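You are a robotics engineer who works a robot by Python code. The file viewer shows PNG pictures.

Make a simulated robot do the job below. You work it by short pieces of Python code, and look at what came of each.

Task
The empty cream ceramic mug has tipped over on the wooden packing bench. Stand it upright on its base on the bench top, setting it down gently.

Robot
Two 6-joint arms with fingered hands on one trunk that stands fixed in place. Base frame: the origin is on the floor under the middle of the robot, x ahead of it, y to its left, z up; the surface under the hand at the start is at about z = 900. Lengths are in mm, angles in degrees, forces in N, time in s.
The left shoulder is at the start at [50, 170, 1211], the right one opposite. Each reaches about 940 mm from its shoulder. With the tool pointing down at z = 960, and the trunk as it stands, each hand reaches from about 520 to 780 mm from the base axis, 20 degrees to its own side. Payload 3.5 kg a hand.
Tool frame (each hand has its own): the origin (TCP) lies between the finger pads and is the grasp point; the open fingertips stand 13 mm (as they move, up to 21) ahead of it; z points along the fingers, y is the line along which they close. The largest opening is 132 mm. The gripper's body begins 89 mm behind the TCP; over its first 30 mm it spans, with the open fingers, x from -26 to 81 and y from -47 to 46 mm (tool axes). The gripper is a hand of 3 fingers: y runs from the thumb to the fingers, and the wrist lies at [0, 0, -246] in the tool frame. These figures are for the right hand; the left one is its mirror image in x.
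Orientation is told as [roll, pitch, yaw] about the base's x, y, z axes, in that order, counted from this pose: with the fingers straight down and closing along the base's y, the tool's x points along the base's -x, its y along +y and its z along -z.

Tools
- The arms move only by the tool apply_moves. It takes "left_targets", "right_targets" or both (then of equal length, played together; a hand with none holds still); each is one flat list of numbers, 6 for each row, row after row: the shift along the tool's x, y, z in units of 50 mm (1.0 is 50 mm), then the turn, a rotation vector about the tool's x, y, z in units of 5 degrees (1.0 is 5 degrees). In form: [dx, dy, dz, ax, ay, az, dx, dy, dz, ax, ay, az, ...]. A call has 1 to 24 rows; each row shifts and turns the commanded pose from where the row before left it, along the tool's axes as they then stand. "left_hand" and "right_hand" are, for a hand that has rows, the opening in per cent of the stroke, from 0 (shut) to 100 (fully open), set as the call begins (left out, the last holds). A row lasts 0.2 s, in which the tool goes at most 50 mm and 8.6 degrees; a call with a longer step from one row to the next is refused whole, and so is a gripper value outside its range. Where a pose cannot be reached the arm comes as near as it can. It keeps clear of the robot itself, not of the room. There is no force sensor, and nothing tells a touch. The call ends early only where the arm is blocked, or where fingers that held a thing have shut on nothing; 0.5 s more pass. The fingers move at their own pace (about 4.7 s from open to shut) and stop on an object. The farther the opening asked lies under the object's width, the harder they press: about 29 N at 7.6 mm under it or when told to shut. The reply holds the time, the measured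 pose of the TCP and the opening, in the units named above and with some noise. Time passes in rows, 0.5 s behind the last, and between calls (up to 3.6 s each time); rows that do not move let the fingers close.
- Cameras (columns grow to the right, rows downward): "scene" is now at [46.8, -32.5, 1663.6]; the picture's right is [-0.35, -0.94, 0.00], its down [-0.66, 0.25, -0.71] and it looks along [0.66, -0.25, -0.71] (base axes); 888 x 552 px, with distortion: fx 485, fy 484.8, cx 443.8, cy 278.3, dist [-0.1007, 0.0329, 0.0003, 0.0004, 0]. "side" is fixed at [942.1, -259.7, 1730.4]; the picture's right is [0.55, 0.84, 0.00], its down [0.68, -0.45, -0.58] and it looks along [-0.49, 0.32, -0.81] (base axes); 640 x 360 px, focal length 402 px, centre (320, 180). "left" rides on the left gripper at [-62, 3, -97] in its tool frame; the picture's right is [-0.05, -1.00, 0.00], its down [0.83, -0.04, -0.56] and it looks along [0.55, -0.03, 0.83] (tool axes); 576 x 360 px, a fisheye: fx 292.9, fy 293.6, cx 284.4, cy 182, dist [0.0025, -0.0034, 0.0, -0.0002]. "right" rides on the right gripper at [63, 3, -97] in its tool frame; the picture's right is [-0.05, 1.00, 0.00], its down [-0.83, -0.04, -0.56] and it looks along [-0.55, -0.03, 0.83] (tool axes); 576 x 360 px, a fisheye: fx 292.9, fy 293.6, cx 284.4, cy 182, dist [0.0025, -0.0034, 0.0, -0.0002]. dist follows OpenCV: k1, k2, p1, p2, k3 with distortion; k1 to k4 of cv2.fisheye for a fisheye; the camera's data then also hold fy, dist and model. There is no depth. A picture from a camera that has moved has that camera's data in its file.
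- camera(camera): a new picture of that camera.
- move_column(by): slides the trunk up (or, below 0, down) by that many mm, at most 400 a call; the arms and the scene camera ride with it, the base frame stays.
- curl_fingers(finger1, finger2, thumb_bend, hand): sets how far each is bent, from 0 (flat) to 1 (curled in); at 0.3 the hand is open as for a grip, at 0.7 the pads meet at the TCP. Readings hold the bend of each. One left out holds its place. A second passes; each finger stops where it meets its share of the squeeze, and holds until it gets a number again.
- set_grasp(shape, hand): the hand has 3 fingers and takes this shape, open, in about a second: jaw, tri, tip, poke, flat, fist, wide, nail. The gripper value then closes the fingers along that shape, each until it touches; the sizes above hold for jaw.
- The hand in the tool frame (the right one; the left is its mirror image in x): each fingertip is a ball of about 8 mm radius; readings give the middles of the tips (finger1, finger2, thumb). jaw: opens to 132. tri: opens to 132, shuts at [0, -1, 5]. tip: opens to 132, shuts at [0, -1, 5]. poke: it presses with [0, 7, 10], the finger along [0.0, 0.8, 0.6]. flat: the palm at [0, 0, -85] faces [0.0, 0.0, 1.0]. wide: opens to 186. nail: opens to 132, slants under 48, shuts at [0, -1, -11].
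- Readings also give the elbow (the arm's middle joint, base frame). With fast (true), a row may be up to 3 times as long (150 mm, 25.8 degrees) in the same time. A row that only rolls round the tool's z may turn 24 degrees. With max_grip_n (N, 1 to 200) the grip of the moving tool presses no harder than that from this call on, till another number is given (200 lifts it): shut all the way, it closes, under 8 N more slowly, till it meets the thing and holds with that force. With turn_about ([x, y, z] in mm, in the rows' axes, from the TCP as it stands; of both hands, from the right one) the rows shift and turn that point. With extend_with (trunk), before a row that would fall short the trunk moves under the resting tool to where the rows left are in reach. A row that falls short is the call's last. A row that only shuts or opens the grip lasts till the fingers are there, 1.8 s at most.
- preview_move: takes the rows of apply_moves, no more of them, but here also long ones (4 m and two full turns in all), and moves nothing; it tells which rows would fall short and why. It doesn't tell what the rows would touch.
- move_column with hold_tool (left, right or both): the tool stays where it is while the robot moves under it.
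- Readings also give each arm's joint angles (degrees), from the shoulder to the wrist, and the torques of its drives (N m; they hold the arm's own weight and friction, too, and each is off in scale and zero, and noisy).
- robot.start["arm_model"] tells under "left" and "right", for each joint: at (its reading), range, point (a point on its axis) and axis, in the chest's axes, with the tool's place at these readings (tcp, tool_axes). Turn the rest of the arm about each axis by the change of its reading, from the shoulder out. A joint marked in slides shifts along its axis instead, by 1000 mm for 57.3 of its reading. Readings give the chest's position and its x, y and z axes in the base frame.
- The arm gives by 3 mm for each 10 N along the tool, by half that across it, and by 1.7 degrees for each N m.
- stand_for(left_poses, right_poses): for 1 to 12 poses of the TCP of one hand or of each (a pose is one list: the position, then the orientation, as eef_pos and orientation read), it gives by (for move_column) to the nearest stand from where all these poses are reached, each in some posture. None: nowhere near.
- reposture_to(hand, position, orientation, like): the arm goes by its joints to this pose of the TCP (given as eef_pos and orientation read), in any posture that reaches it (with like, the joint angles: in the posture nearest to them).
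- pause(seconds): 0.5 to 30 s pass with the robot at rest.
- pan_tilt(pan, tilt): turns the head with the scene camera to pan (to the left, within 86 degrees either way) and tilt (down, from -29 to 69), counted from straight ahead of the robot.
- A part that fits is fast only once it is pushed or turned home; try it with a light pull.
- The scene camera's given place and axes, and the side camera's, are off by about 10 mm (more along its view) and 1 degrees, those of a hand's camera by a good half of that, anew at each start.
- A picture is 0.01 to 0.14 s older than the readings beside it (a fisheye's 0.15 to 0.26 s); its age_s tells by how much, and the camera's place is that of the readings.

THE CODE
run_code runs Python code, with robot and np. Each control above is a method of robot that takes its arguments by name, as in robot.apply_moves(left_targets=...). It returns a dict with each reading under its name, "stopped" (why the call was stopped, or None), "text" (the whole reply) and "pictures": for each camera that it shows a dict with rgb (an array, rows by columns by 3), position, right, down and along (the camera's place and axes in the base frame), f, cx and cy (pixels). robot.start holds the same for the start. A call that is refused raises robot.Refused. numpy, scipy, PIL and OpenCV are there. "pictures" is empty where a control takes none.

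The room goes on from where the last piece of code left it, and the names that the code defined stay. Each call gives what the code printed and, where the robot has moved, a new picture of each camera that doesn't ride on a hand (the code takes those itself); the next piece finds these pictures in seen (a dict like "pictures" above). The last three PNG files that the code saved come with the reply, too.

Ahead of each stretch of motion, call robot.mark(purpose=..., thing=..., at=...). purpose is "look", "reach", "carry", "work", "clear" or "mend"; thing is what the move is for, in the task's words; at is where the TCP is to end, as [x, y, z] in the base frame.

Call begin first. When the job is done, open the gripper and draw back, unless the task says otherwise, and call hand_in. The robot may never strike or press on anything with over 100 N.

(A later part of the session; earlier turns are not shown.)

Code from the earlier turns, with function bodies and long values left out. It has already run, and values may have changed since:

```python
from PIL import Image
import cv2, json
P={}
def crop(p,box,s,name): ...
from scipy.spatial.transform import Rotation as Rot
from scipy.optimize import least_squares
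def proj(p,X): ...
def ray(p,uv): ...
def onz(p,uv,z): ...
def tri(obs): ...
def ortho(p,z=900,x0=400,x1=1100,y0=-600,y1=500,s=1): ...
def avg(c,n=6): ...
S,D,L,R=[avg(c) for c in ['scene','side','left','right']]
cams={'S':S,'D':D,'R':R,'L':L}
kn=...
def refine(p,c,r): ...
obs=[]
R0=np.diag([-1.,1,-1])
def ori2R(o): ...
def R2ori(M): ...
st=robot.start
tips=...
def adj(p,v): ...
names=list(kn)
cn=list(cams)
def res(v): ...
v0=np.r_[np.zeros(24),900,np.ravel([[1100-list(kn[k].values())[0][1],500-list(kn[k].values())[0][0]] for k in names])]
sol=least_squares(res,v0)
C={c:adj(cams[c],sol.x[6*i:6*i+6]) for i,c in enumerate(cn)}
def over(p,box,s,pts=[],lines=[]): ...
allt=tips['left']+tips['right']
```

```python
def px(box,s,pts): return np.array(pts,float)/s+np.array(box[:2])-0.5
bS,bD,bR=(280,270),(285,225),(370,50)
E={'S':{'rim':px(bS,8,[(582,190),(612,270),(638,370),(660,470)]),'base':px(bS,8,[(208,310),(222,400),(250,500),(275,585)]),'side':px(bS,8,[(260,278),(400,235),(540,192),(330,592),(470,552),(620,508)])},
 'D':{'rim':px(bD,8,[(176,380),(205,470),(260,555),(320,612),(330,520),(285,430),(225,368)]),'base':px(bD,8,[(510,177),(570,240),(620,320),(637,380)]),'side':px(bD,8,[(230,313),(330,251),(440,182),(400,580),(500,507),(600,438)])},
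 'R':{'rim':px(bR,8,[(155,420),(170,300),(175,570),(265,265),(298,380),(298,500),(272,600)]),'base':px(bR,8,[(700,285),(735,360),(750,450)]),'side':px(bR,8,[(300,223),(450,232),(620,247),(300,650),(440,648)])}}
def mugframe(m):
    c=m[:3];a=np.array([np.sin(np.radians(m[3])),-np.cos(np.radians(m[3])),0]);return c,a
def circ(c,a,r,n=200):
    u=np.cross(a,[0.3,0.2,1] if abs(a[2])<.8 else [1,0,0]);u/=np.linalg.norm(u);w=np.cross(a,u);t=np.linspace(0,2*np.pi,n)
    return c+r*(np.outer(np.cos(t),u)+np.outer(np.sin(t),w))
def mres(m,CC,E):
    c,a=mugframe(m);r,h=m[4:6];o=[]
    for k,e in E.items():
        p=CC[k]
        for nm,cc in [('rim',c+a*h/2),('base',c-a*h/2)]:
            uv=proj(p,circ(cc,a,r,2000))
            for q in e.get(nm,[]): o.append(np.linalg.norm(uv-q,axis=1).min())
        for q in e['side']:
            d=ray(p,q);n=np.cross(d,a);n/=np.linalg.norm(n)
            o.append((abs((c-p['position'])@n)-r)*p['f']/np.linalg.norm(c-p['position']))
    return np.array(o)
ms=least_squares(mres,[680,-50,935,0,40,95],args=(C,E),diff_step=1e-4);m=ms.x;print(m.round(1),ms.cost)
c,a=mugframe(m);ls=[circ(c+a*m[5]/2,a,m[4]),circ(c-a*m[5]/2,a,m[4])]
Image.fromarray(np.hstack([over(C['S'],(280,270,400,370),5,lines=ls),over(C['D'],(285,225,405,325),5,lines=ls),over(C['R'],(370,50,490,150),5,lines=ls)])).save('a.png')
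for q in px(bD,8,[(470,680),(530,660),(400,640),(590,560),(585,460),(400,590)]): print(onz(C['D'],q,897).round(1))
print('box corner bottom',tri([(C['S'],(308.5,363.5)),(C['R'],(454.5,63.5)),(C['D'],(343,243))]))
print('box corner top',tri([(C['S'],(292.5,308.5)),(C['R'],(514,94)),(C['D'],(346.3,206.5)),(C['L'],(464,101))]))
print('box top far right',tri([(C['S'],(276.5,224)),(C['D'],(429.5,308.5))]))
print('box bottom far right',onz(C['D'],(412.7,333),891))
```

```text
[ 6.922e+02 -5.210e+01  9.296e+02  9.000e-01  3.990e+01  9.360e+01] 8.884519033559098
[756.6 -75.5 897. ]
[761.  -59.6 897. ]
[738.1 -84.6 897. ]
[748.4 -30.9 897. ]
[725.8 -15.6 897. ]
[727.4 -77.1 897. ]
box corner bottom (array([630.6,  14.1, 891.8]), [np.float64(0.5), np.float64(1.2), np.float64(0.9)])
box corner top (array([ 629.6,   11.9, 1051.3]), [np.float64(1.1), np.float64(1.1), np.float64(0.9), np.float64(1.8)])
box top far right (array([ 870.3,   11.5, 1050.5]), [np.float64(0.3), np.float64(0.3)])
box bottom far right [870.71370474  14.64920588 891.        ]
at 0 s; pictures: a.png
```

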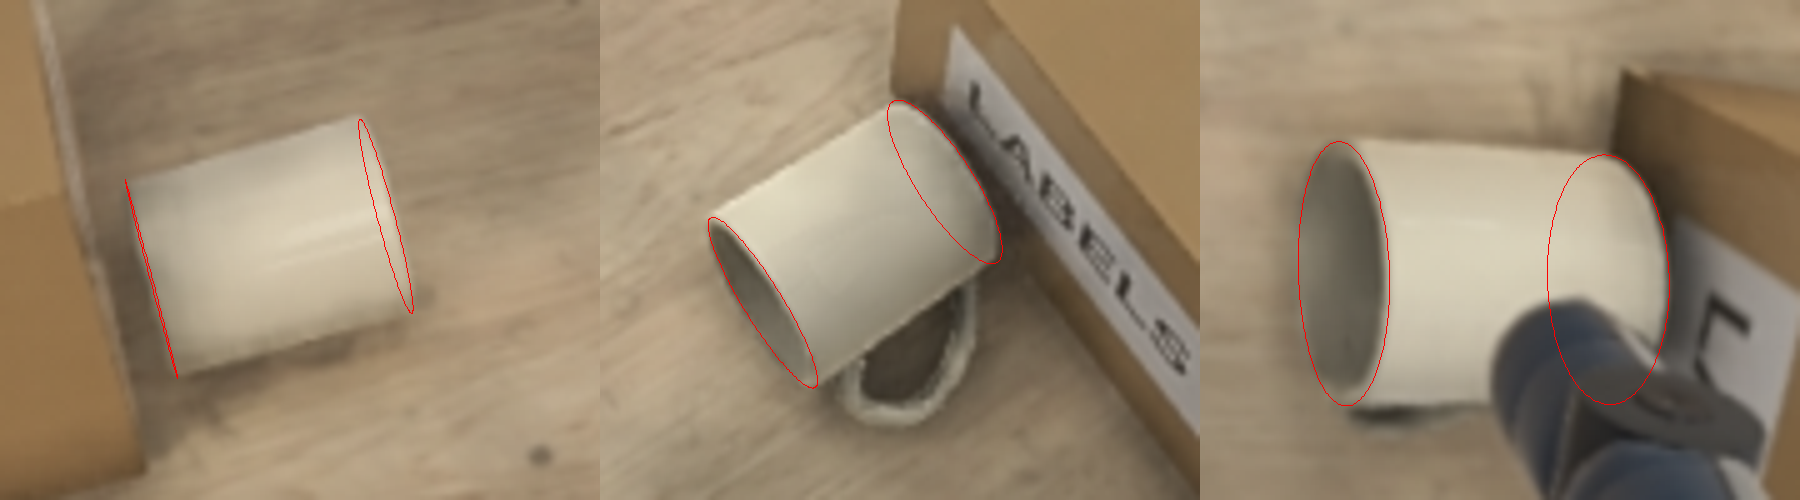

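```python
Tp=np.array(st['right_eef_pos']);TR=ori2R(st['right_orientation'])
def ontoolx(p,uv,x):
    o=TR.T@(p['position']-Tp);d=TR.T@ray(p,uv);return (o+d*(x-o[0])/d[0]).round(1)
print('thumb',ontoolx(R,(97,214),11),ontoolx(R,(112,167),9),ontoolx(R,(129,160),0))
print('f1',ontoolx(R,(485,176),22),ontoolx(R,(462,130),21),ontoolx(R,(443,125),12),ontoolx(R,(433,169),-12))
def graspR(al,be,yaw=0.9):
    M=ori2R([0,0,-90])
    M=Rot.from_euler('x',al,degrees=True).as_matrix()@M
    M=Rot.from_euler('y',-be,degrees=True).as_matrix()@M
    return Rot.from_euler('z',yaw,degrees=True).as_matrix()@M
Rg=graspR(40,17);print(Rg.round(3),R2ori(Rg))
from scipy.spatial.transform import Slerp
def rows_from(poses,p0,M0):
    out=[]
    for p,M in poses:
        out+=list(M0.T@(p-p0)/50)+list(np.degrees(Rot.from_matrix(M0.T@M).as_rotvec())/5)
        p0,M0=p,M
    return [float(x) for x in out]
def slerp(A,B,t): return A@Rot.from_rotvec(t*Rot.from_matrix(A.T@B).as_rotvec()).as_matrix()
def stats(rows):
    r=np.array(rows).reshape(-1,6);return len(r),(np.linalg.norm(r[:,:3],axis=1)*50).round(1),(np.linalg.norm(r[:,3:],axis=1)*5).round(1)
mc=np.array([692.,-52,931]);pg=mc-Rg[:,2]*6
pre=pg-Rg[:,2]*110
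def ease(n):
    v=np.minimum(1,np.minimum(np.arange(1,n+1),np.arange(n,0,-1))/3);return np.cumsum(v)/v.sum()
path1=[(Tp+(pre-Tp)*t,slerp(TR,Rg,t)) for t in ease(16)]
rows1=rows_from(path1,Tp,TR);print(pre,stats(rows1))
print(robot.preview_move(right_targets=rows1)['text'])
Rf=Rot.from_euler('z',15,degrees=True).as_matrix()@Rot.from_euler('x',-90,degrees=True).as_matrix()@graspR(40,17,0)
pf=np.array([665,-200,942.])
allp=[(pre,Rg),(pg,Rg),(pg+[0,-40,50],Rg),(pf+[0,0,60],Rf),(pf,Rf),(pf-Rf[:,2]*120+[0,0,50],Rf)]
print(Rf.round(2),R2ori(Rf),pf-246*Rf[:,2])
print(robot.preview_move(right_targets=rows_from(allp,Tp,TR))['text'])
am=st['arm_model']['right']
def fk(q,chest=np.array(st['chest position'])):
    T=np.eye(4);pts=[]
    for i in range(7):
        dq=q[i]-am['at'][i];ax=np.array(am['axis'][i]);pt=np.array(am['point'][i]);A=np.eye(4)
        pts.append((T@np.r_[pt,1])[:3]+chest)
        if am['slides'][i]: A[:3,3]=ax*dq/57.3*1000
        else:
            A[:3,:3]=Rot.from_rotvec(ax*np.radians(dq)).as_matrix();A[:3,3]=pt-A[:3,:3]@pt
        T=T@A
    return (T@np.r_[am['tcp'],1])[:3]+chest,T[:3,:3]@np.array(am['tool_axes']).T,pts
def ik(p,M,q0):
    def f(q):
        a,b,_=fk(q);return np.r_[a-p,300*Rot.from_matrix(b.T@M).as_rotvec(),q[2]]
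    return least_squares(f,q0).x
q=np.array(am['at'])
for p,M in path1[::3]+allp:
    q=ik(p,M,q);print(p.round(),q.round(1),fk(q)[2][5].round())
```

```text
thumb [ 11.  -61.9 -32.9] [  9.  -75.7   1.9] [  0.  -81.   24.4]
f1 [ 22.   58.4 -36.6] [21.  70.2 -2.7] [12.  76.6 22.8] [-12.   75.5  21.6]
[[-0.2    0.956  0.214]
 [ 0.763  0.015  0.646]
 [ 0.615  0.292 -0.733]] [ 21.75709332  37.9301866  -75.31591834]
[ 667.19390806 -126.96224779 1015.97834553] (16, array([ 6.2, 12.3, 18.5, 18.5, 18.5, 18.5, 18.5, 18.5, 18.5, 18.5, 18.5,
       18.5, 18.5, 18.5, 12.3,  6.2]), array([2.2, 4.4, 6.5, 6.5, 6.5, 6.5, 6.5, 6.5, 6.5, 6.5, 6.5, 6.5, 6.5,
       6.5, 4.4, 2.2]))
every row is in reach
right fingertips at the last pose, as now bent (base frame): [[738.0, -114.0, 1042.0], [743.0, -132.0, 1027.0], [598.0, -125.0, 991.0]]
[[-0.34  0.85  0.41]
 [ 0.55  0.53 -0.65]
 [-0.77 -0.   -0.64]] [-1.27222187e-14 -5.00000000e+01 -5.80000000e+01] [ 565.13833991  -40.18793724 1100.12575198]
every row is in reach
right fingertips at the last pose, as now bent (base frame): [[678.0, -80.0, 1057.0], [686.0, -93.0, 1075.0], [555.0, -164.0, 1066.0]]
[ 616. -259. 1225.] [   9.4  114.3   -0.    12.2    1.  -115.   -97.1] [ 618. -264. 1471.]
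[ 626. -233. 1184.] [  10.1  109.9   -0.    12.3    9.9 -113.9  -79.5] [ 637. -275. 1427.]
[ 637. -204. 1138.] [  11.1  104.7   -0.    12.    20.  -109.6  -61.1] [ 646. -287. 1370.]
[ 649. -175. 1093.] [  11.9   99.1    0.    11.1   29.4 -102.4  -44.6] [ 643. -295. 1308.]
[ 660. -146. 1047.] [ 12.1  93.   -0.    9.9  37.7 -92.4 -30.1] [ 629. -294. 1242.]
[ 667. -127. 1016.] [ 11.6  88.6   0.    9.   42.8 -84.4 -21.5] [ 614. -286. 1196.]
[ 667. -127. 1016.] [ 11.6  88.6   0.    9.   42.8 -84.4 -21.5] [ 614. -286. 1196.]
[691. -56. 935.] [  4.4  80.9   0.   10.2  43.5 -73.9 -21.5] [ 638. -215. 1116.]
[691. -96. 985.] [  8.2  85.7   0.   10.1  42.9 -80.  -21. ] [ 638. -255. 1166.]
[ 665. -200. 1002.] [-14.1  84.6  -0.    6.5 -49.7 -72.9  -7.5] [ 565.  -40. 1160.]
[ 665. -200.  942.] [-14.1  78.3  -0.    7.1 -51.4 -68.9  -2.3] [ 565.  -40. 1100.]
[ 616. -122. 1069.] [-24.   91.9  -0.    5.2 -49.6 -85.1  -6.6] [ 516.   38. 1227.]
at 0 s; pictures: scene, side
```

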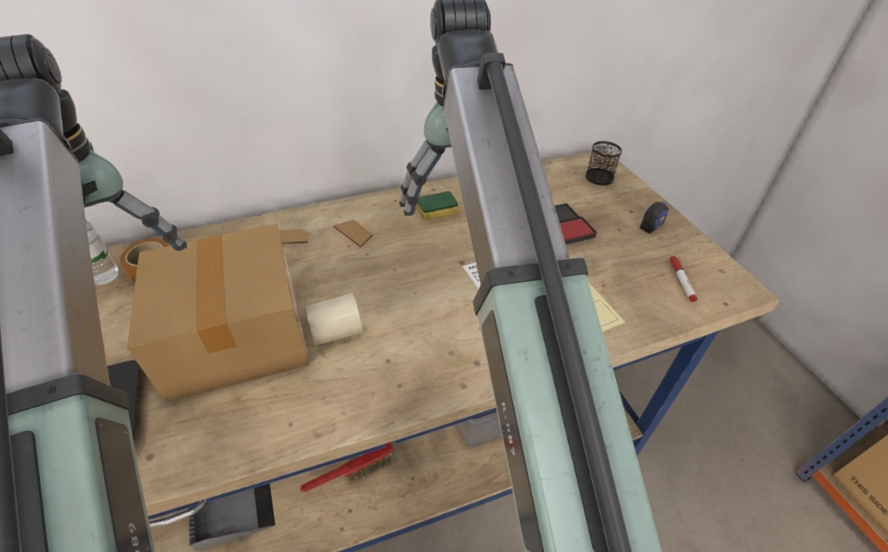

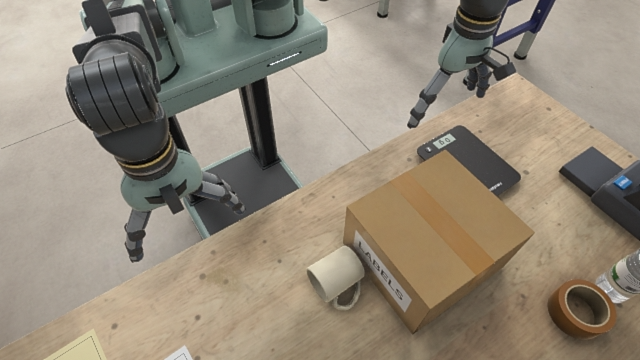

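```python
Rg=graspR(40,11);pg=mc-Rg[:,2]*4;pre=pg-Rg[:,2]*100
def bez(Ps,t):
    Ps=[np.array(p,float) for p in Ps]
    while len(Ps)>1: Ps=[a*(1-t)+b*t for a,b in zip(Ps[:-1],Ps[1:])]
    return Ps[0]
path1=[(bez([Tp,pre-Rg[:,2]*110,pre],t),slerp(TR,Rg,t)) for t in ease(15)]
rows1=rows_from(path1,Tp,TR);print(pre,stats(rows1))
pv=robot.preview_move(right_targets=rows1)['text'];print(pv)
if pv.startswith('every row'):
    robot.mark(purpose='reach',thing='cream ceramic mug',at=[float(x) for x in pg])
    r=robot.apply_moves(right_targets=rows1,right_hand=84);print(r['text'])
    cp,cM=path1[-1]
    R2=avg('right');S2=avg('scene');D2=avg('side');r2=robot.camera(camera='right');print(r2['text'])
    Image.fromarray(over(R2,(0,0,576,360),2,lines=ls)).save('a.png')
```

```text
[ 677.8504184  -119.08043892 1009.20488511] (15, array([ 8.3, 16.5, 24.1, 23.4, 22.8, 22.1, 21.5, 20.8, 20.2, 19.6, 19. ,
       18.4, 17.8, 11.5,  5.7]), array([2.4, 4.8, 7.1, 7.1, 7.1, 7.1, 7.1, 7.1, 7.1, 7.1, 7.1, 7.1, 7.1,
       4.8, 2.4]))
every row is in reach
right fingertips at the last pose, as now bent (base frame): [[751.0, -106.0, 1027.0], [754.0, -124.0, 1012.0], [606.0, -118.0, 992.0]]
t: 3.6
left_eef_pos: [636.2, 209.9, 1230.1]
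left_orientation: [0.0, 0.0, -0.1]
left_grip_width: 132.0
left_shape: jaw
left_bend: [0.3, 0.3, 0.3]
left_fingertips: [[-12.5, 74.3, 5.8], [12.5, 74.3, 4.5], [0.1, -74.0, 3.7]]
left_joint angles: [3.9, 114.4, 0.0, 12.9, 0.0, -114.4, 86.1]
left_joint torques: [0.36, 9.29, 0.18, 14.86, 0.03, 0.08, 0.02]
left_elbow: [543.9, 204.1, 1435.6]
right_eef_pos: [681.5, -120.8, 1008.3]
right_orientation: [14.5, 39.0, -79.8]
right_grip_width: 110.2
right_shape: jaw
right_bend: [0.37, 0.37, 0.37]
right_fingertips: [[12.5, 62.6, 5.2], [-12.5, 62.7, 4.5], [0.2, -64.7, 4.4]]
right_joint angles: [10.3, 88.4, 0.0, 10.6, 41.3, -87.6, -16.8]
right_joint torques: [-0.97, 13.25, 0.56, 0.1, 0.57, -0.16, -0.03]
right_elbow: [548.1, -261.6, 1194.8]
right joints allow a turn about the tool's z of: [180.0, -150.0]
trunk travel left (down, up): [-696.0, 14.0]
chest position: [-0.4, 0.1, 1210.0]
chest axes: [[1.0, 0.0, -0.0004], [0.0, 1.0, 0.0001], [0.0004, -0.0001, 1.0]]
head pan, tilt: [-20.6, 44.8]
taken
at 4 s; pictures: scene, side, a.png
```

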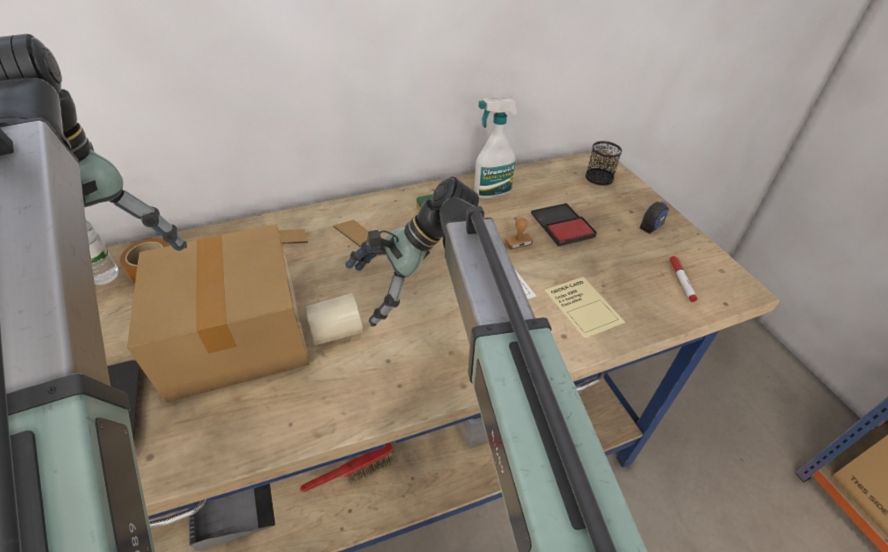

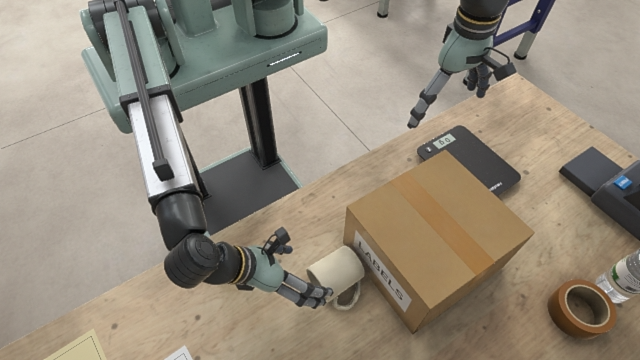

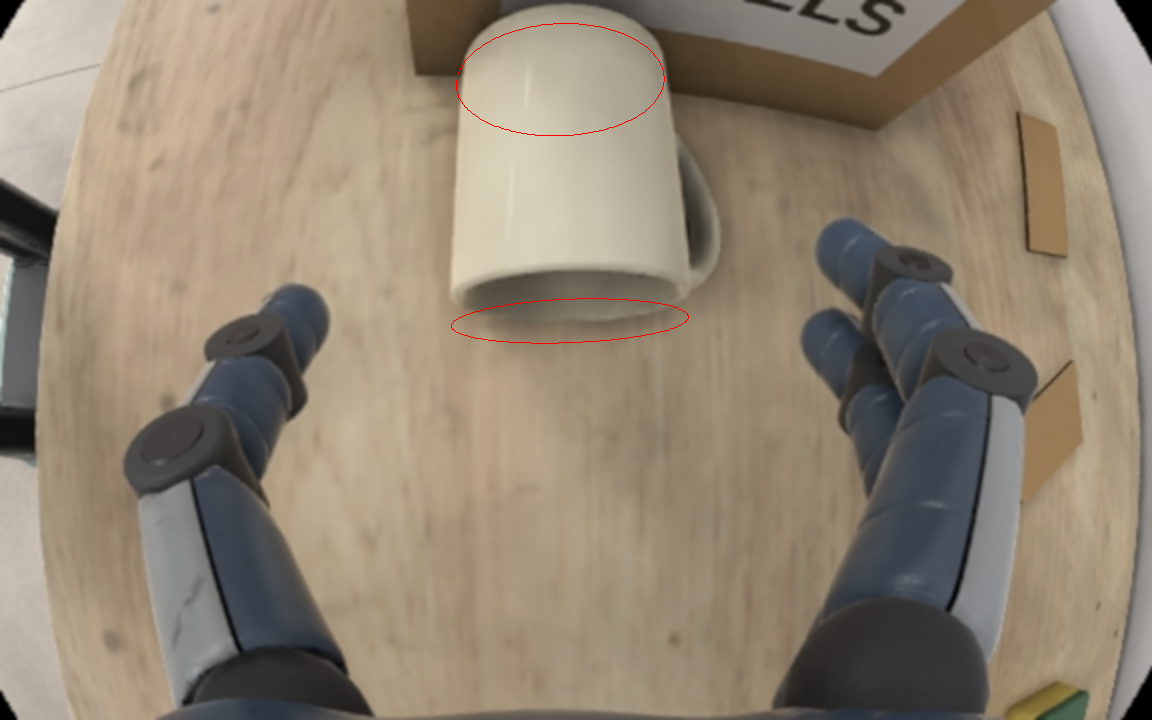

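```python
print(r2.keys(),R2['position'],R2['along'])
# nominal camera in tool
camp=np.array([63,3,-97.]);camp=TR.T@(R['position']-Tp);camM=TR.T@np.c_[R['right'],R['down'],R['along']];print(camp)
def toolpose(p):
    M=np.c_[p['right'],p['down'],p['along']]@camM.T;M=Rot.from_matrix(M).as_matrix();return p['position']-M@camp,M
print(toolpose(R2)[0],R2ori(toolpose(R2)[1]),cp,R2ori(cM))
Image.fromarray(np.vstack([ortho(R2),ortho(S2)])).save('a.png')
crop(R2,(200,0,380,180),6,'b.png')
t2=[np.array(r['right_eef_pos'])+ori2R(r['right_orientation'])@np.array(t) for t in r['right_fingertips']]
Image.fromarray(np.hstack([over(adj(S2,sol.x[:6]),(300,220,430,350),6,t2),over(adj(D2,sol.x[6:12]),(240,210,370,340),6,t2)])).save('c.png')
```

```text
dict_keys(['stopped', 'text', 'taken', 'pictures']) [ 660.4 -134.5 1122.1] [ 0.1642  0.1117 -0.9801]
[ 62.76763071   2.9        -95.99059608]
[ 679.51892099 -120.3881736  1009.86050955] [ 14.56444991  39.16509591 -79.71208595] [ 677.8504184  -119.08043892 1009.20488511] [ 14.23804104  39.12229907 -80.00370323]
at 4 s; pictures: a.png, b.png, c.png
```

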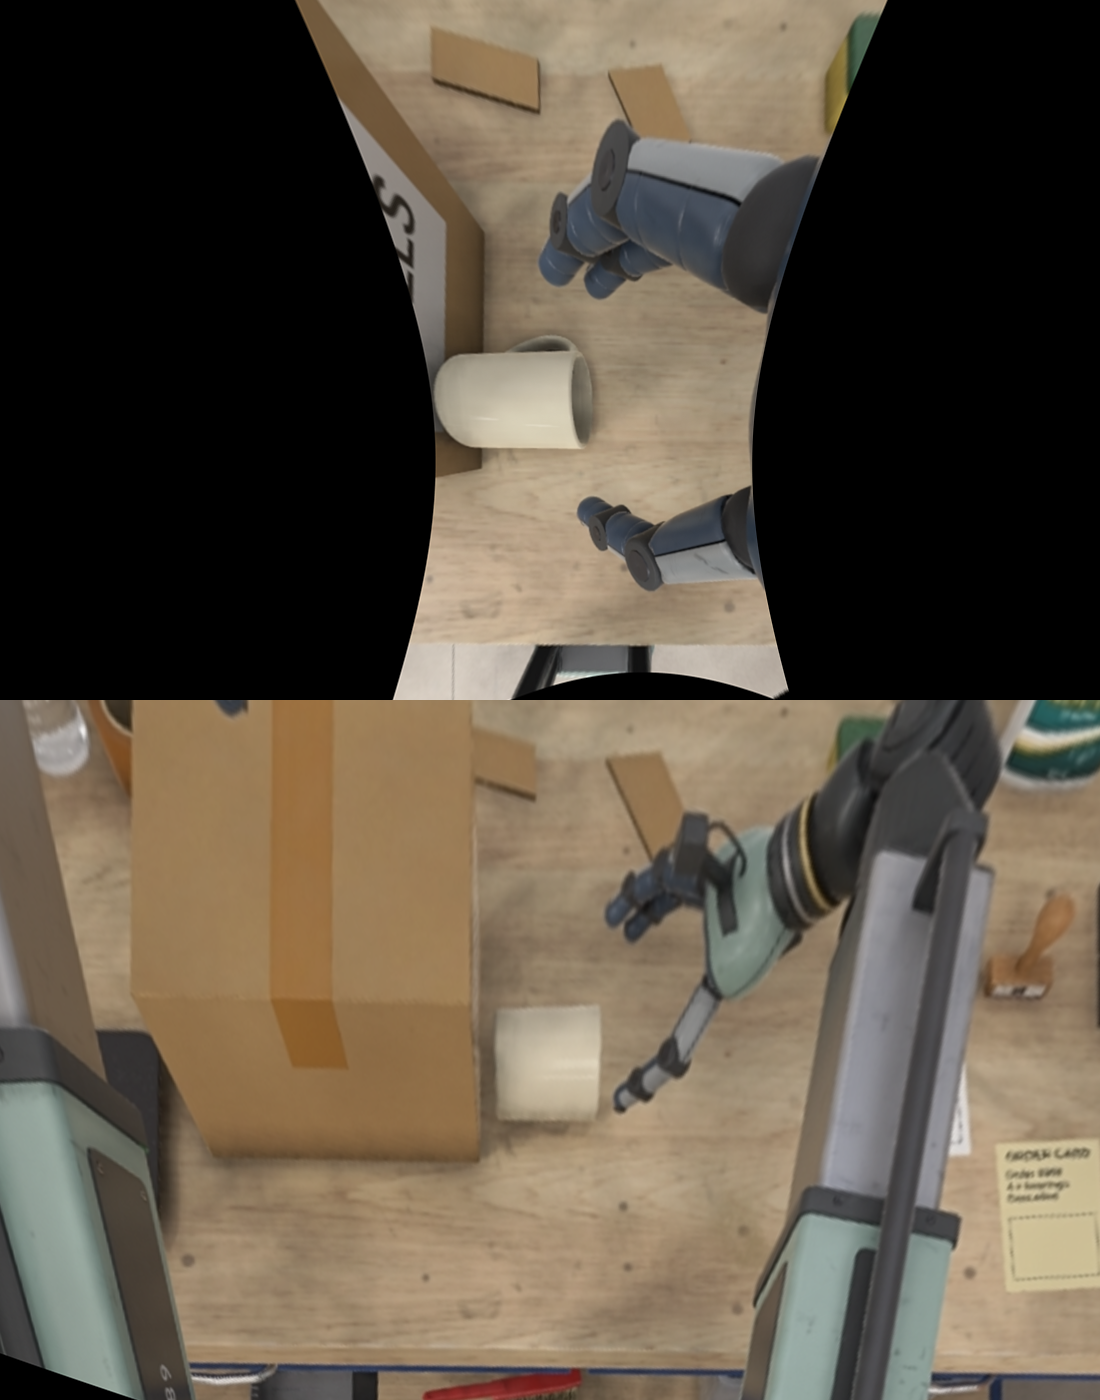

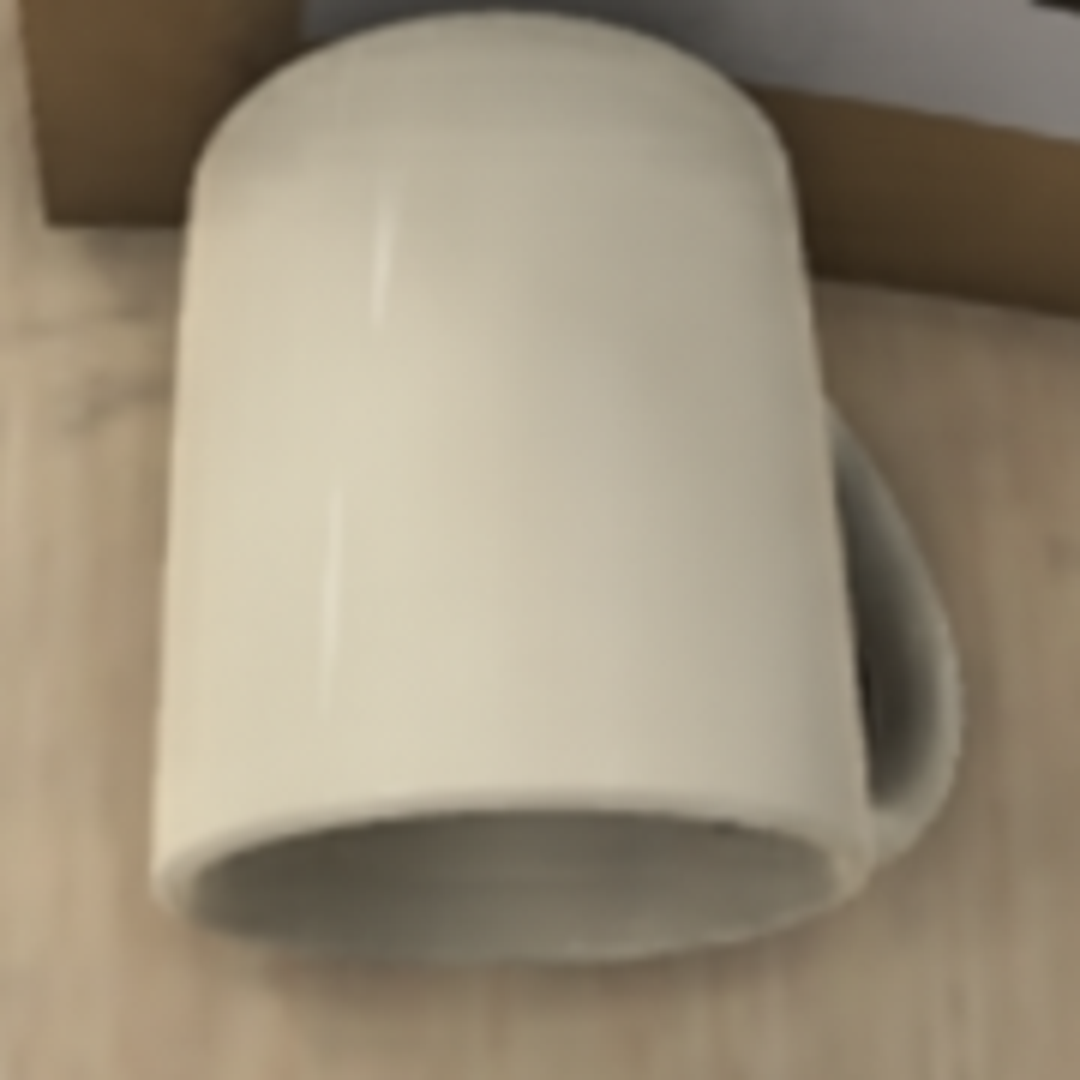

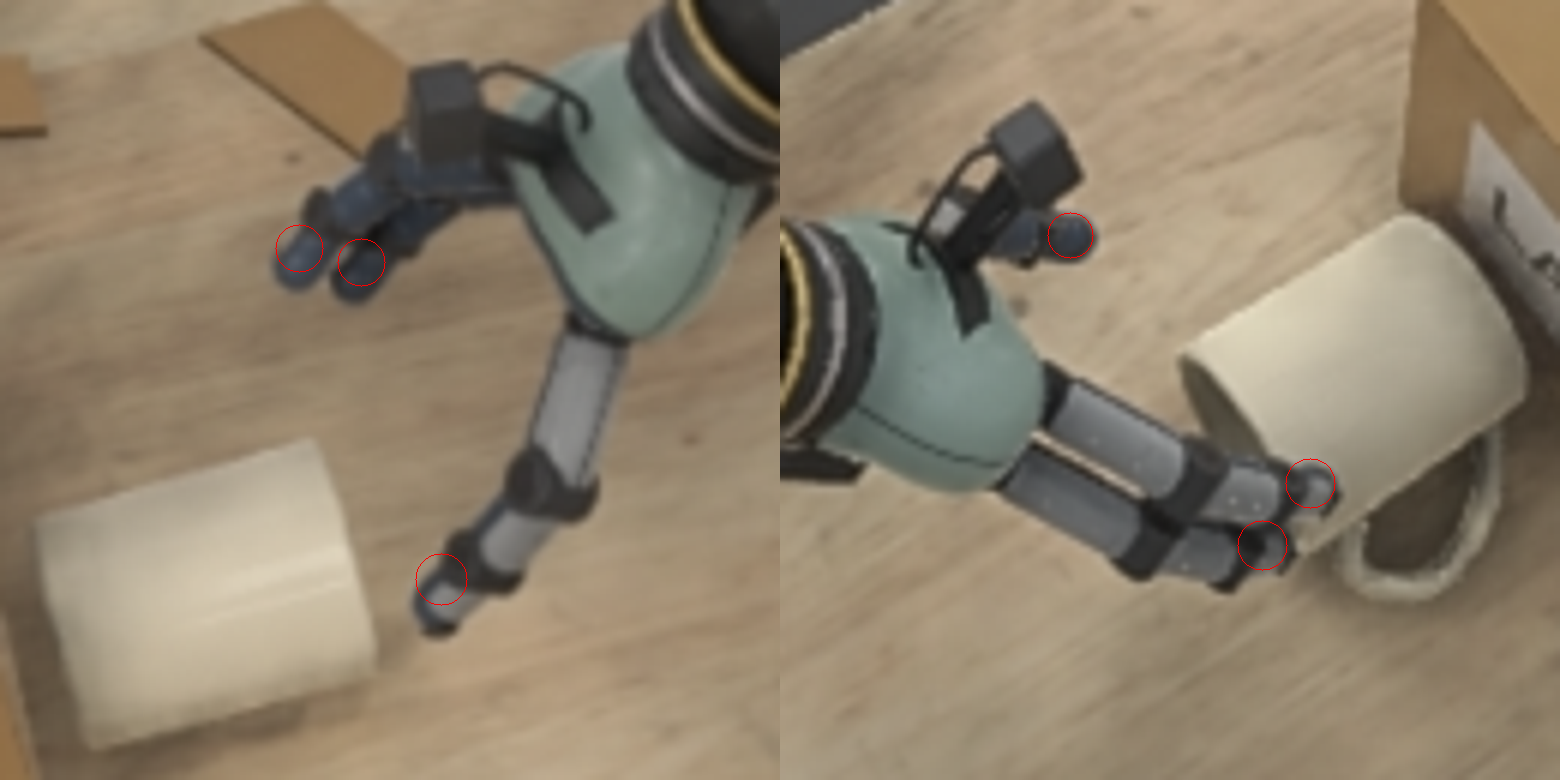

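```python
cams['R2']=R2
kn2={'B':(629,566),'F':(729,607),'G':(430,579)}
obs2=list(obs)
for k,(a,b) in kn2.items():
    if k=='B': continue
    a,b=refine(R2,a,b);obs2.append((k,'R2',proj(R2,[1100-b,500-a,900])[0]))
kn['Pq']={'S':(629,32)};kn['Q']={'S':(789,11)}
for k,c,(a,b) in [('Pq','R2',(632,44)),('Pq','R',(641,59)),('Q','R2',(783,26)),('Q','R',(791,36))]:
    a,b=refine(cams[c],a,b);obs2.append((k,c,proj(cams[c],[1100-b,500-a,900])[0]))
o2p=lambda c,a,b:proj(cams[c],[1100-b,500-a,900])[0]
kn['bx1']={'S':(480,460)};kn['bx2']={'S':(485,230)};kn['cb']={'S':(535,99)}
obs2+=[('bx1','S',o2p('S',480,461)),('bx1','R',o2p('R',492,474)),('bx1','R2',px((200,0),6,(47,226))),('bx2','D',o2p('D',487,239)),('bx2','R2',o2p('R2',484,231)),
 ('cb','S',o2p('S',535,99)),('cb','R',o2p('R',551,126)),('cb','R2',o2p('R2',540,112))]
names=list(kn)
ft0={h:np.array(st[h+'_fingertips']) for h in ['left','right']};ft2=np.array(r['right_fingertips'])
poses={'R':(Tp,TR),'L':(np.array(st['left_eef_pos']),ori2R(st['left_orientation'])),'R2':toolpose(R2)}
fts={'R':ft0['right'],'L':ft0['left'],'R2':ft2}
tobs=[('S','R2',0,px((300,220),6,(297,268))),('S','R2',1,px((300,220),6,(355,278))),('S','R2',2,px((300,220),6,(436,608))),
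('D','R2',2,px((240,210),6,(290,238))),('D','R2',0,px((240,210),6,(535,495))),('D','R2',1,px((240,210),6,(490,553))),
('R2','R2',0,px((0,0),2,(847,249))),('R2','R2',1,px((0,0),2,(830,337))),('R2','R2',2,px((0,0),2,(297,315))),
('R','R',0,px((0,0),2,(886,250))),('R','R',1,px((0,0),2,(866,338))),('R','R',2,px((0,0),2,(259,320))),
('L','L',0,px((0,0),2,(215,261))),('L','L',1,px((0,0),2,(236,350))),('L','L',2,px((0,0),2,(875,340))),
('S','R',0,px((130,150),4,(1118,240))),('S','L',2,px((130,150),4,(197,380))),
('D','R',2,px((100,50),3,(109,617))),('D','R',0,px((100,50),3,(419,475))),('D','L',2,px((100,50),3,(939,219))),('D','L',0,px((100,50),3,(1140,131))),('D','L',1,px((100,50),3,(1112,108)))]
b2=(200,0)
E['R2']={'rim':px(b2,6,[(153,885),(230,938),(400,966),(600,962),(780,928),(868,878)]),'base':px(b2,6,[(230,108),(350,35),(500,8),(650,38),(755,105)]),'side':px(b2,6,[(184,260),(170,500),(157,780),(807,270),(826,390),(864,740)])}
def handcam(p,mv,pose,pe=np.zeros(6)):
    t,M=pose
    q=adj(p,np.r_[M@mv[:3],M@mv[3:]])
    dR=Rot.from_rotvec(np.radians(pe[3:])).as_matrix()
    return adj(q,np.r_[pe[:3]+dR@(q['position']-t)-(q['position']-t),pe[3:]])
def unpack(v):
    pe={'R':v[24:30],'R2':v[30:36],'L':np.zeros(6)}
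    cs={'S':adj(S,v[:6]),'D':adj(D,v[6:12]),'R':handcam(R,v[12:18],poses['R'],pe['R']),'R2':handcam(R2,v[12:18],poses['R2'],pe['R2']),'L':handcam(L,v[18:24],poses['L'])}
    return cs,pe
def cdist(uv,q):
    d=uv[1:]-uv[:-1];t=np.clip(((q-uv[:-1])*d).sum(1)/np.maximum((d*d).sum(1),1e-12),0,1)
    e=q-(uv[:-1]+d*t[:,None]);n=np.linalg.norm(e,axis=1);i=n.argmin();return n[i]*np.sign(d[i,0]*e[i,1]-d[i,1]*e[i,0])
def cylres(c,a,r,h,CC,E):
    o=[]
    for k,e in E.items():
        p=CC[k]
        for nm,cc in [('rim',c+a*h/2),('base',c-a*h/2)]:
            uv=proj(p,circ(cc,a,r,200))
            for q in e.get(nm,[]): o.append(cdist(uv,q))
        for q in e.get('side',[]):
            d=ray(p,q);n=np.cross(d,a);n/=np.linalg.norm(n)
            o.append((abs((c-p['position'])@n)-r)*p['f']/np.linalg.norm(c-p['position']))
    return np.array(o)
def res2(v):
    cs,pe=unpack(v);z=v[36];m=v[37:43];to=v[43:45];pts=v[45:].reshape(-1,2);o=[]
    for k,c,uv in obs2: o+=list((proj(cs[c],[*pts[names.index(k)],z])[0]-uv)/0.5)
    for c,ps,i,uv in tobs:
        t,M=poses[ps];f=fts[ps][i]+np.array([0,np.sign(fts[ps][i][1])*to[0],to[1]])
        X=t+pe[ps][:3]+Rot.from_rotvec(np.radians(pe[ps][3:])).as_matrix()@M@f
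        o+=list((proj(cs[c],X)[0]-uv)/(1.0 if c in 'SD' else 2.5))
    c,a=mugframe(m);o+=list(cylres(c,a,m[4],m[5],cs,E)/0.7);o.append((m[2]-m[4]-z)/0.7)
    for i,s in enumerate([1,1,.55,.55]): o+=list(v[6*i:6*i+3]/(8*s))+list(v[6*i+3:6*i+6]/(0.7*s))
    for k in ['R','R2']: o+=list(pe[k][:3]/0.7)+list(pe[k][3:]/0.15)
    o+=list(to/3)
    return np.array(o)
v0=np.r_[np.zeros(36),895,m,0,0,np.ravel([[1100-list(kn[k].values())[0][1],500-list(kn[k].values())[0][0]] for k in names])]
s2=least_squares(res2,v0,loss='soft_l1');V=s2.x;sd=np.sqrt(np.diag(np.linalg.inv(s2.jac.T@s2.jac)))
np.set_printoptions(suppress=True,precision=2)
print(s2.cost,len(s2.fun));print(V[:36].reshape(6,6));print(V[36:45],sd[36:45])
C,_=unpack(V);m=V[37:43];zt=V[36]
c,a=mugframe(m);ls=[circ(c+a*m[5]/2,a,m[4]),circ(c-a*m[5]/2,a,m[4])]
Image.fromarray(over(C['R2'],(100,0,460,200),4,lines=ls,pts=[poses['R2'][0]+poses['R2'][1]@f for f in ft2])).save('a.png')
print('handle',tri([(C['R2'],px(b2,6,(950,720))),(C['D'],px(bD,8,(500,665)))]))
```

```text
76.58816731146821 254
[[ -0.4   10.17 -13.07  -1.3   -0.2   -0.24]
 [  1.37  -2.54  -2.96   0.01  -0.23  -0.57]
 [ -1.88   1.65 -11.61   0.51  -0.25  -0.16]
 [  3.08  -3.24  -2.28   0.41   0.01  -0.18]
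 [  0.02   0.     0.15   0.07  -0.02  -0.09]
 [ -0.02   0.17  -0.56  -0.02   0.08   0.11]]
[901.47 691.41 -54.3  939.5    0.47  39.33  92.22   0.93   1.62] [1.95 0.79 0.8  1.93 0.38 0.26 0.56 0.51 1.56]
handle (array([757.9, -69. , 914.2]), [np.float64(1.4), np.float64(1.4)])
at 4 s; pictures: a.png
```

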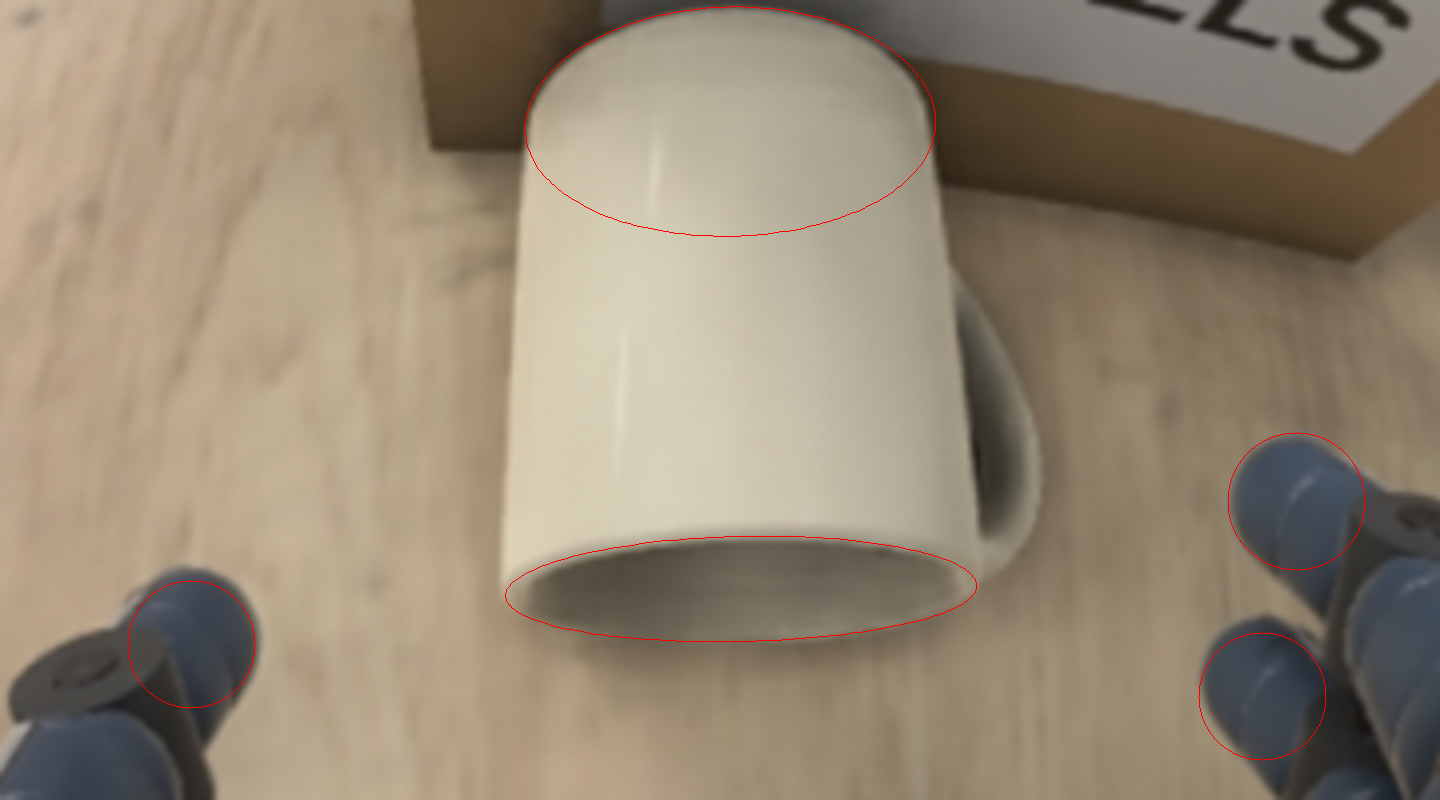

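```python
Rg=graspR(40,11,0.5);mc=np.array([691,-52.8,939.7]);pg=mc-Rg[:,2]*1
path2=[(cp+(pg-cp)*t,slerp(cM,Rg,t)) for t in ease(7)]
rows=rows_from(path2,cp,cM);print(pg,stats(rows))
robot.mark(purpose='reach',thing='cream ceramic mug',at=[float(x) for x in pg])
r=robot.apply_moves(right_targets=rows);cp,cM=path2[-1]
def show(r):
    print(r['stopped'],r['t'],{k[6:]:np.array(v).tolist() for k,v in r.items() if k.startswith('right_')},r['chest position'])
show(r)
def rcam(n=6):
    p=avg('right',n);ps=toolpose(p);return handcam(p,V[12:18],ps),ps
R3,ps3=rcam();print(ps3[0],R2ori(ps3[1]),R2ori(cM))
Image.fromarray(over(R3,(0,0,576,360),2,lines=ls)).save('a.png')
def fixed(n=4): return adj(avg('scene',n),V[:6]),adj(avg('side',n),V[6:12])
S3,D3=fixed()
Image.fromarray(np.hstack([over(S3,(280,240,410,370),6),over(D3,(260,200,390,330),6)])).save('b.png')
```

```text
[690.86 -53.44 940.45] (7, array([ 6.4, 12.8, 19.2, 19.2, 19.2, 12.8,  6.4]), array([0. , 0.1, 0.1, 0.1, 0.1, 0.1, 0. ]))
None 6.2 {'eef_pos': [692.1, -53.9, 938.1], 'orientation': [14.4, 39.0, -80.5], 'grip_width': 110.2, 'shape': 'jaw', 'bend': [0.37, 0.37, 0.37], 'fingertips': [[12.5, 62.6, 5.2], [-12.5, 62.7, 4.5], [0.2, -64.7, 4.4]], 'joint angles': [4.0, 82.0, 0.0, 11.1, 41.7, -78.3, -15.8], 'joint torques': [-0.64, 13.38, 0.3, -3.83, 0.6, -0.24, 0.05], 'elbow': [557.7, -205.5, 1139.7]} [-0.4, 0.2, 1210.0]
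[692.23 -53.89 939.79] [ 14.34  39.14 -80.44] [ 14.24  39.12 -80.4 ]
at 6 s; pictures: scene, side, a.png, b.png
```

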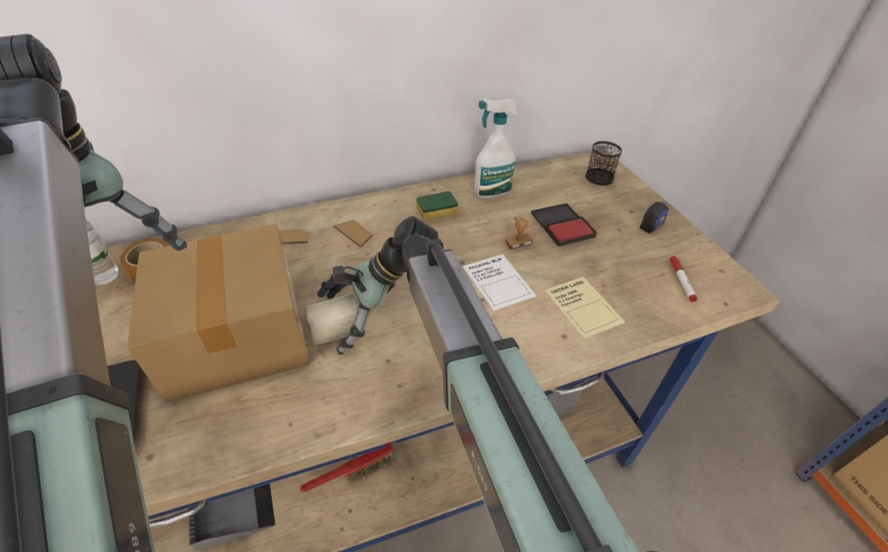

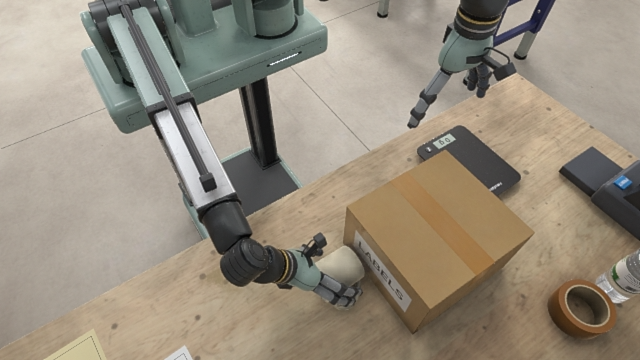

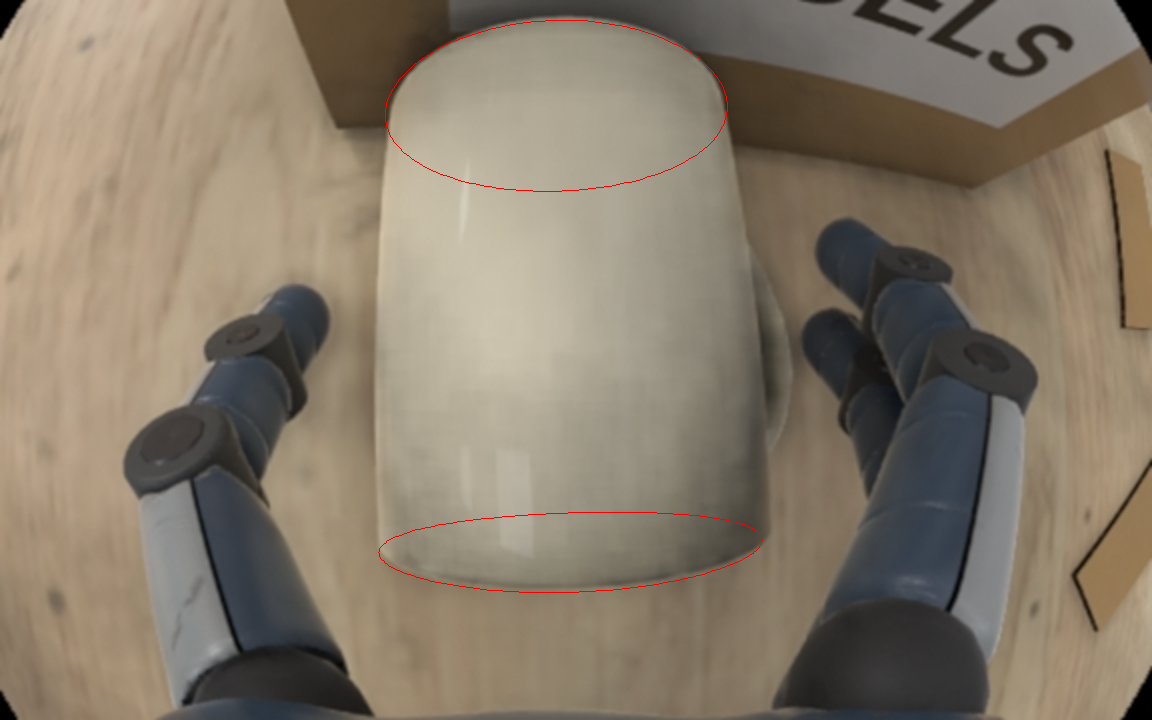

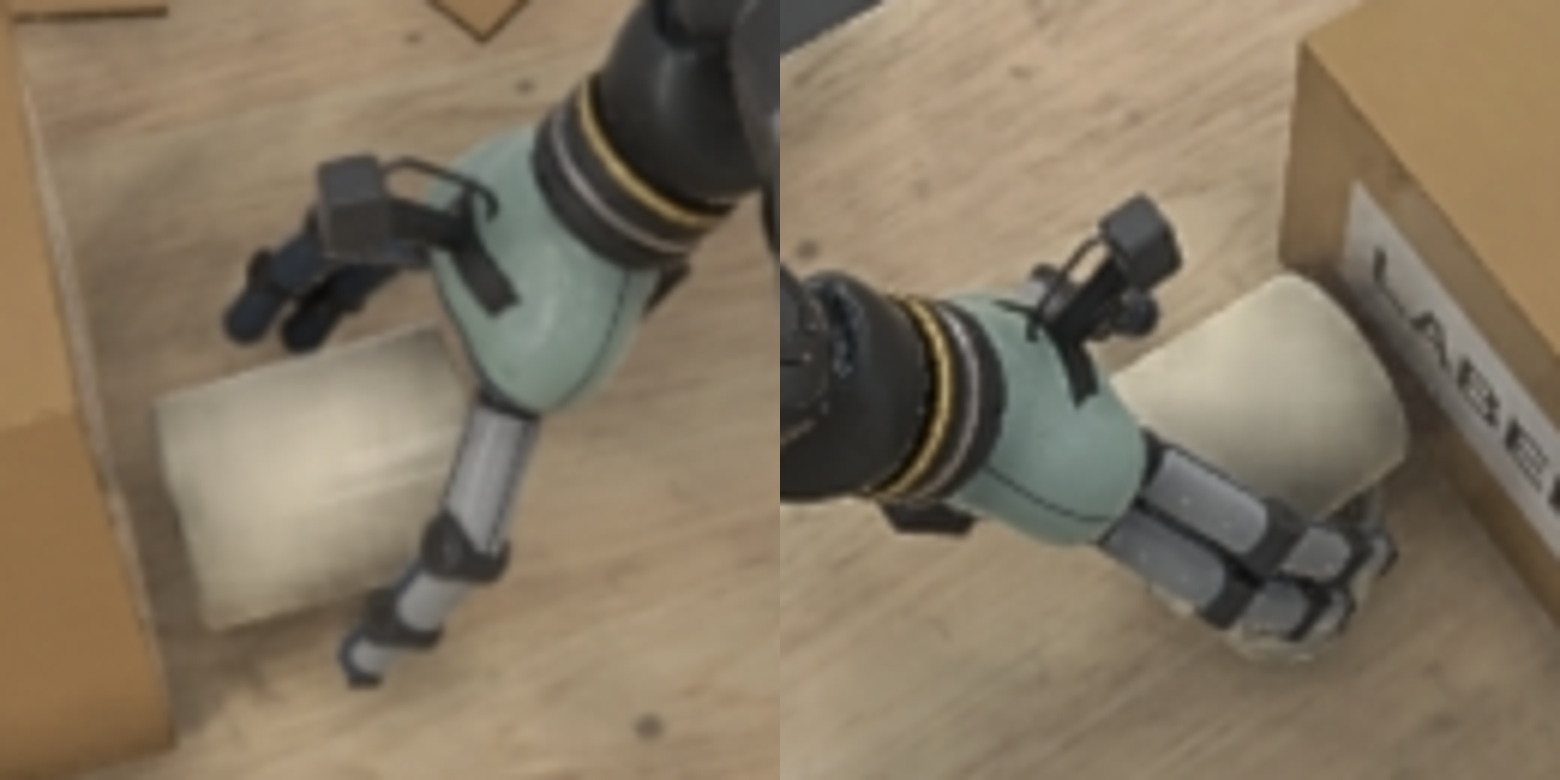

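```python
r=robot.apply_moves(right_targets=[0]*6,right_hand=0,max_grip_n=25);show(r)
R4,ps4=rcam();print(ps4[0],R2ori(ps4[1]))
Image.fromarray(over(R4,(0,0,576,360),2,lines=ls)).save('a.png')
S4,D4=fixed()
Image.fromarray(np.hstack([over(S4,(280,240,410,370),6,lines=ls),over(D4,(260,200,390,330),6,lines=ls)])).save('b.png')
```

```text
None 8.8 {'eef_pos': [692.4, -54.4, 937.9], 'orientation': [14.4, 39.1, -80.5], 'grip_width': 68.7, 'shape': 'jaw', 'bend': [0.5, 0.5, 0.48], 'fingertips': [[12.1, 41.3, 5.0], [-12.2, 41.0, 4.5], [0.4, -44.4, 3.5]], 'joint angles': [4.1, 82.0, 0.0, 11.1, 41.7, -78.3, -15.9], 'joint torques': [0.16, 12.85, 0.34, -3.95, 0.68, -0.11, -0.04], 'elbow': [558.3, -206.3, 1139.9]} [-0.3, 0.3, 1210.0]
[692.65 -54.32 939.69] [ 14.29  39.18 -80.48]
at 9 s; pictures: scene, side, a.png, b.png
```

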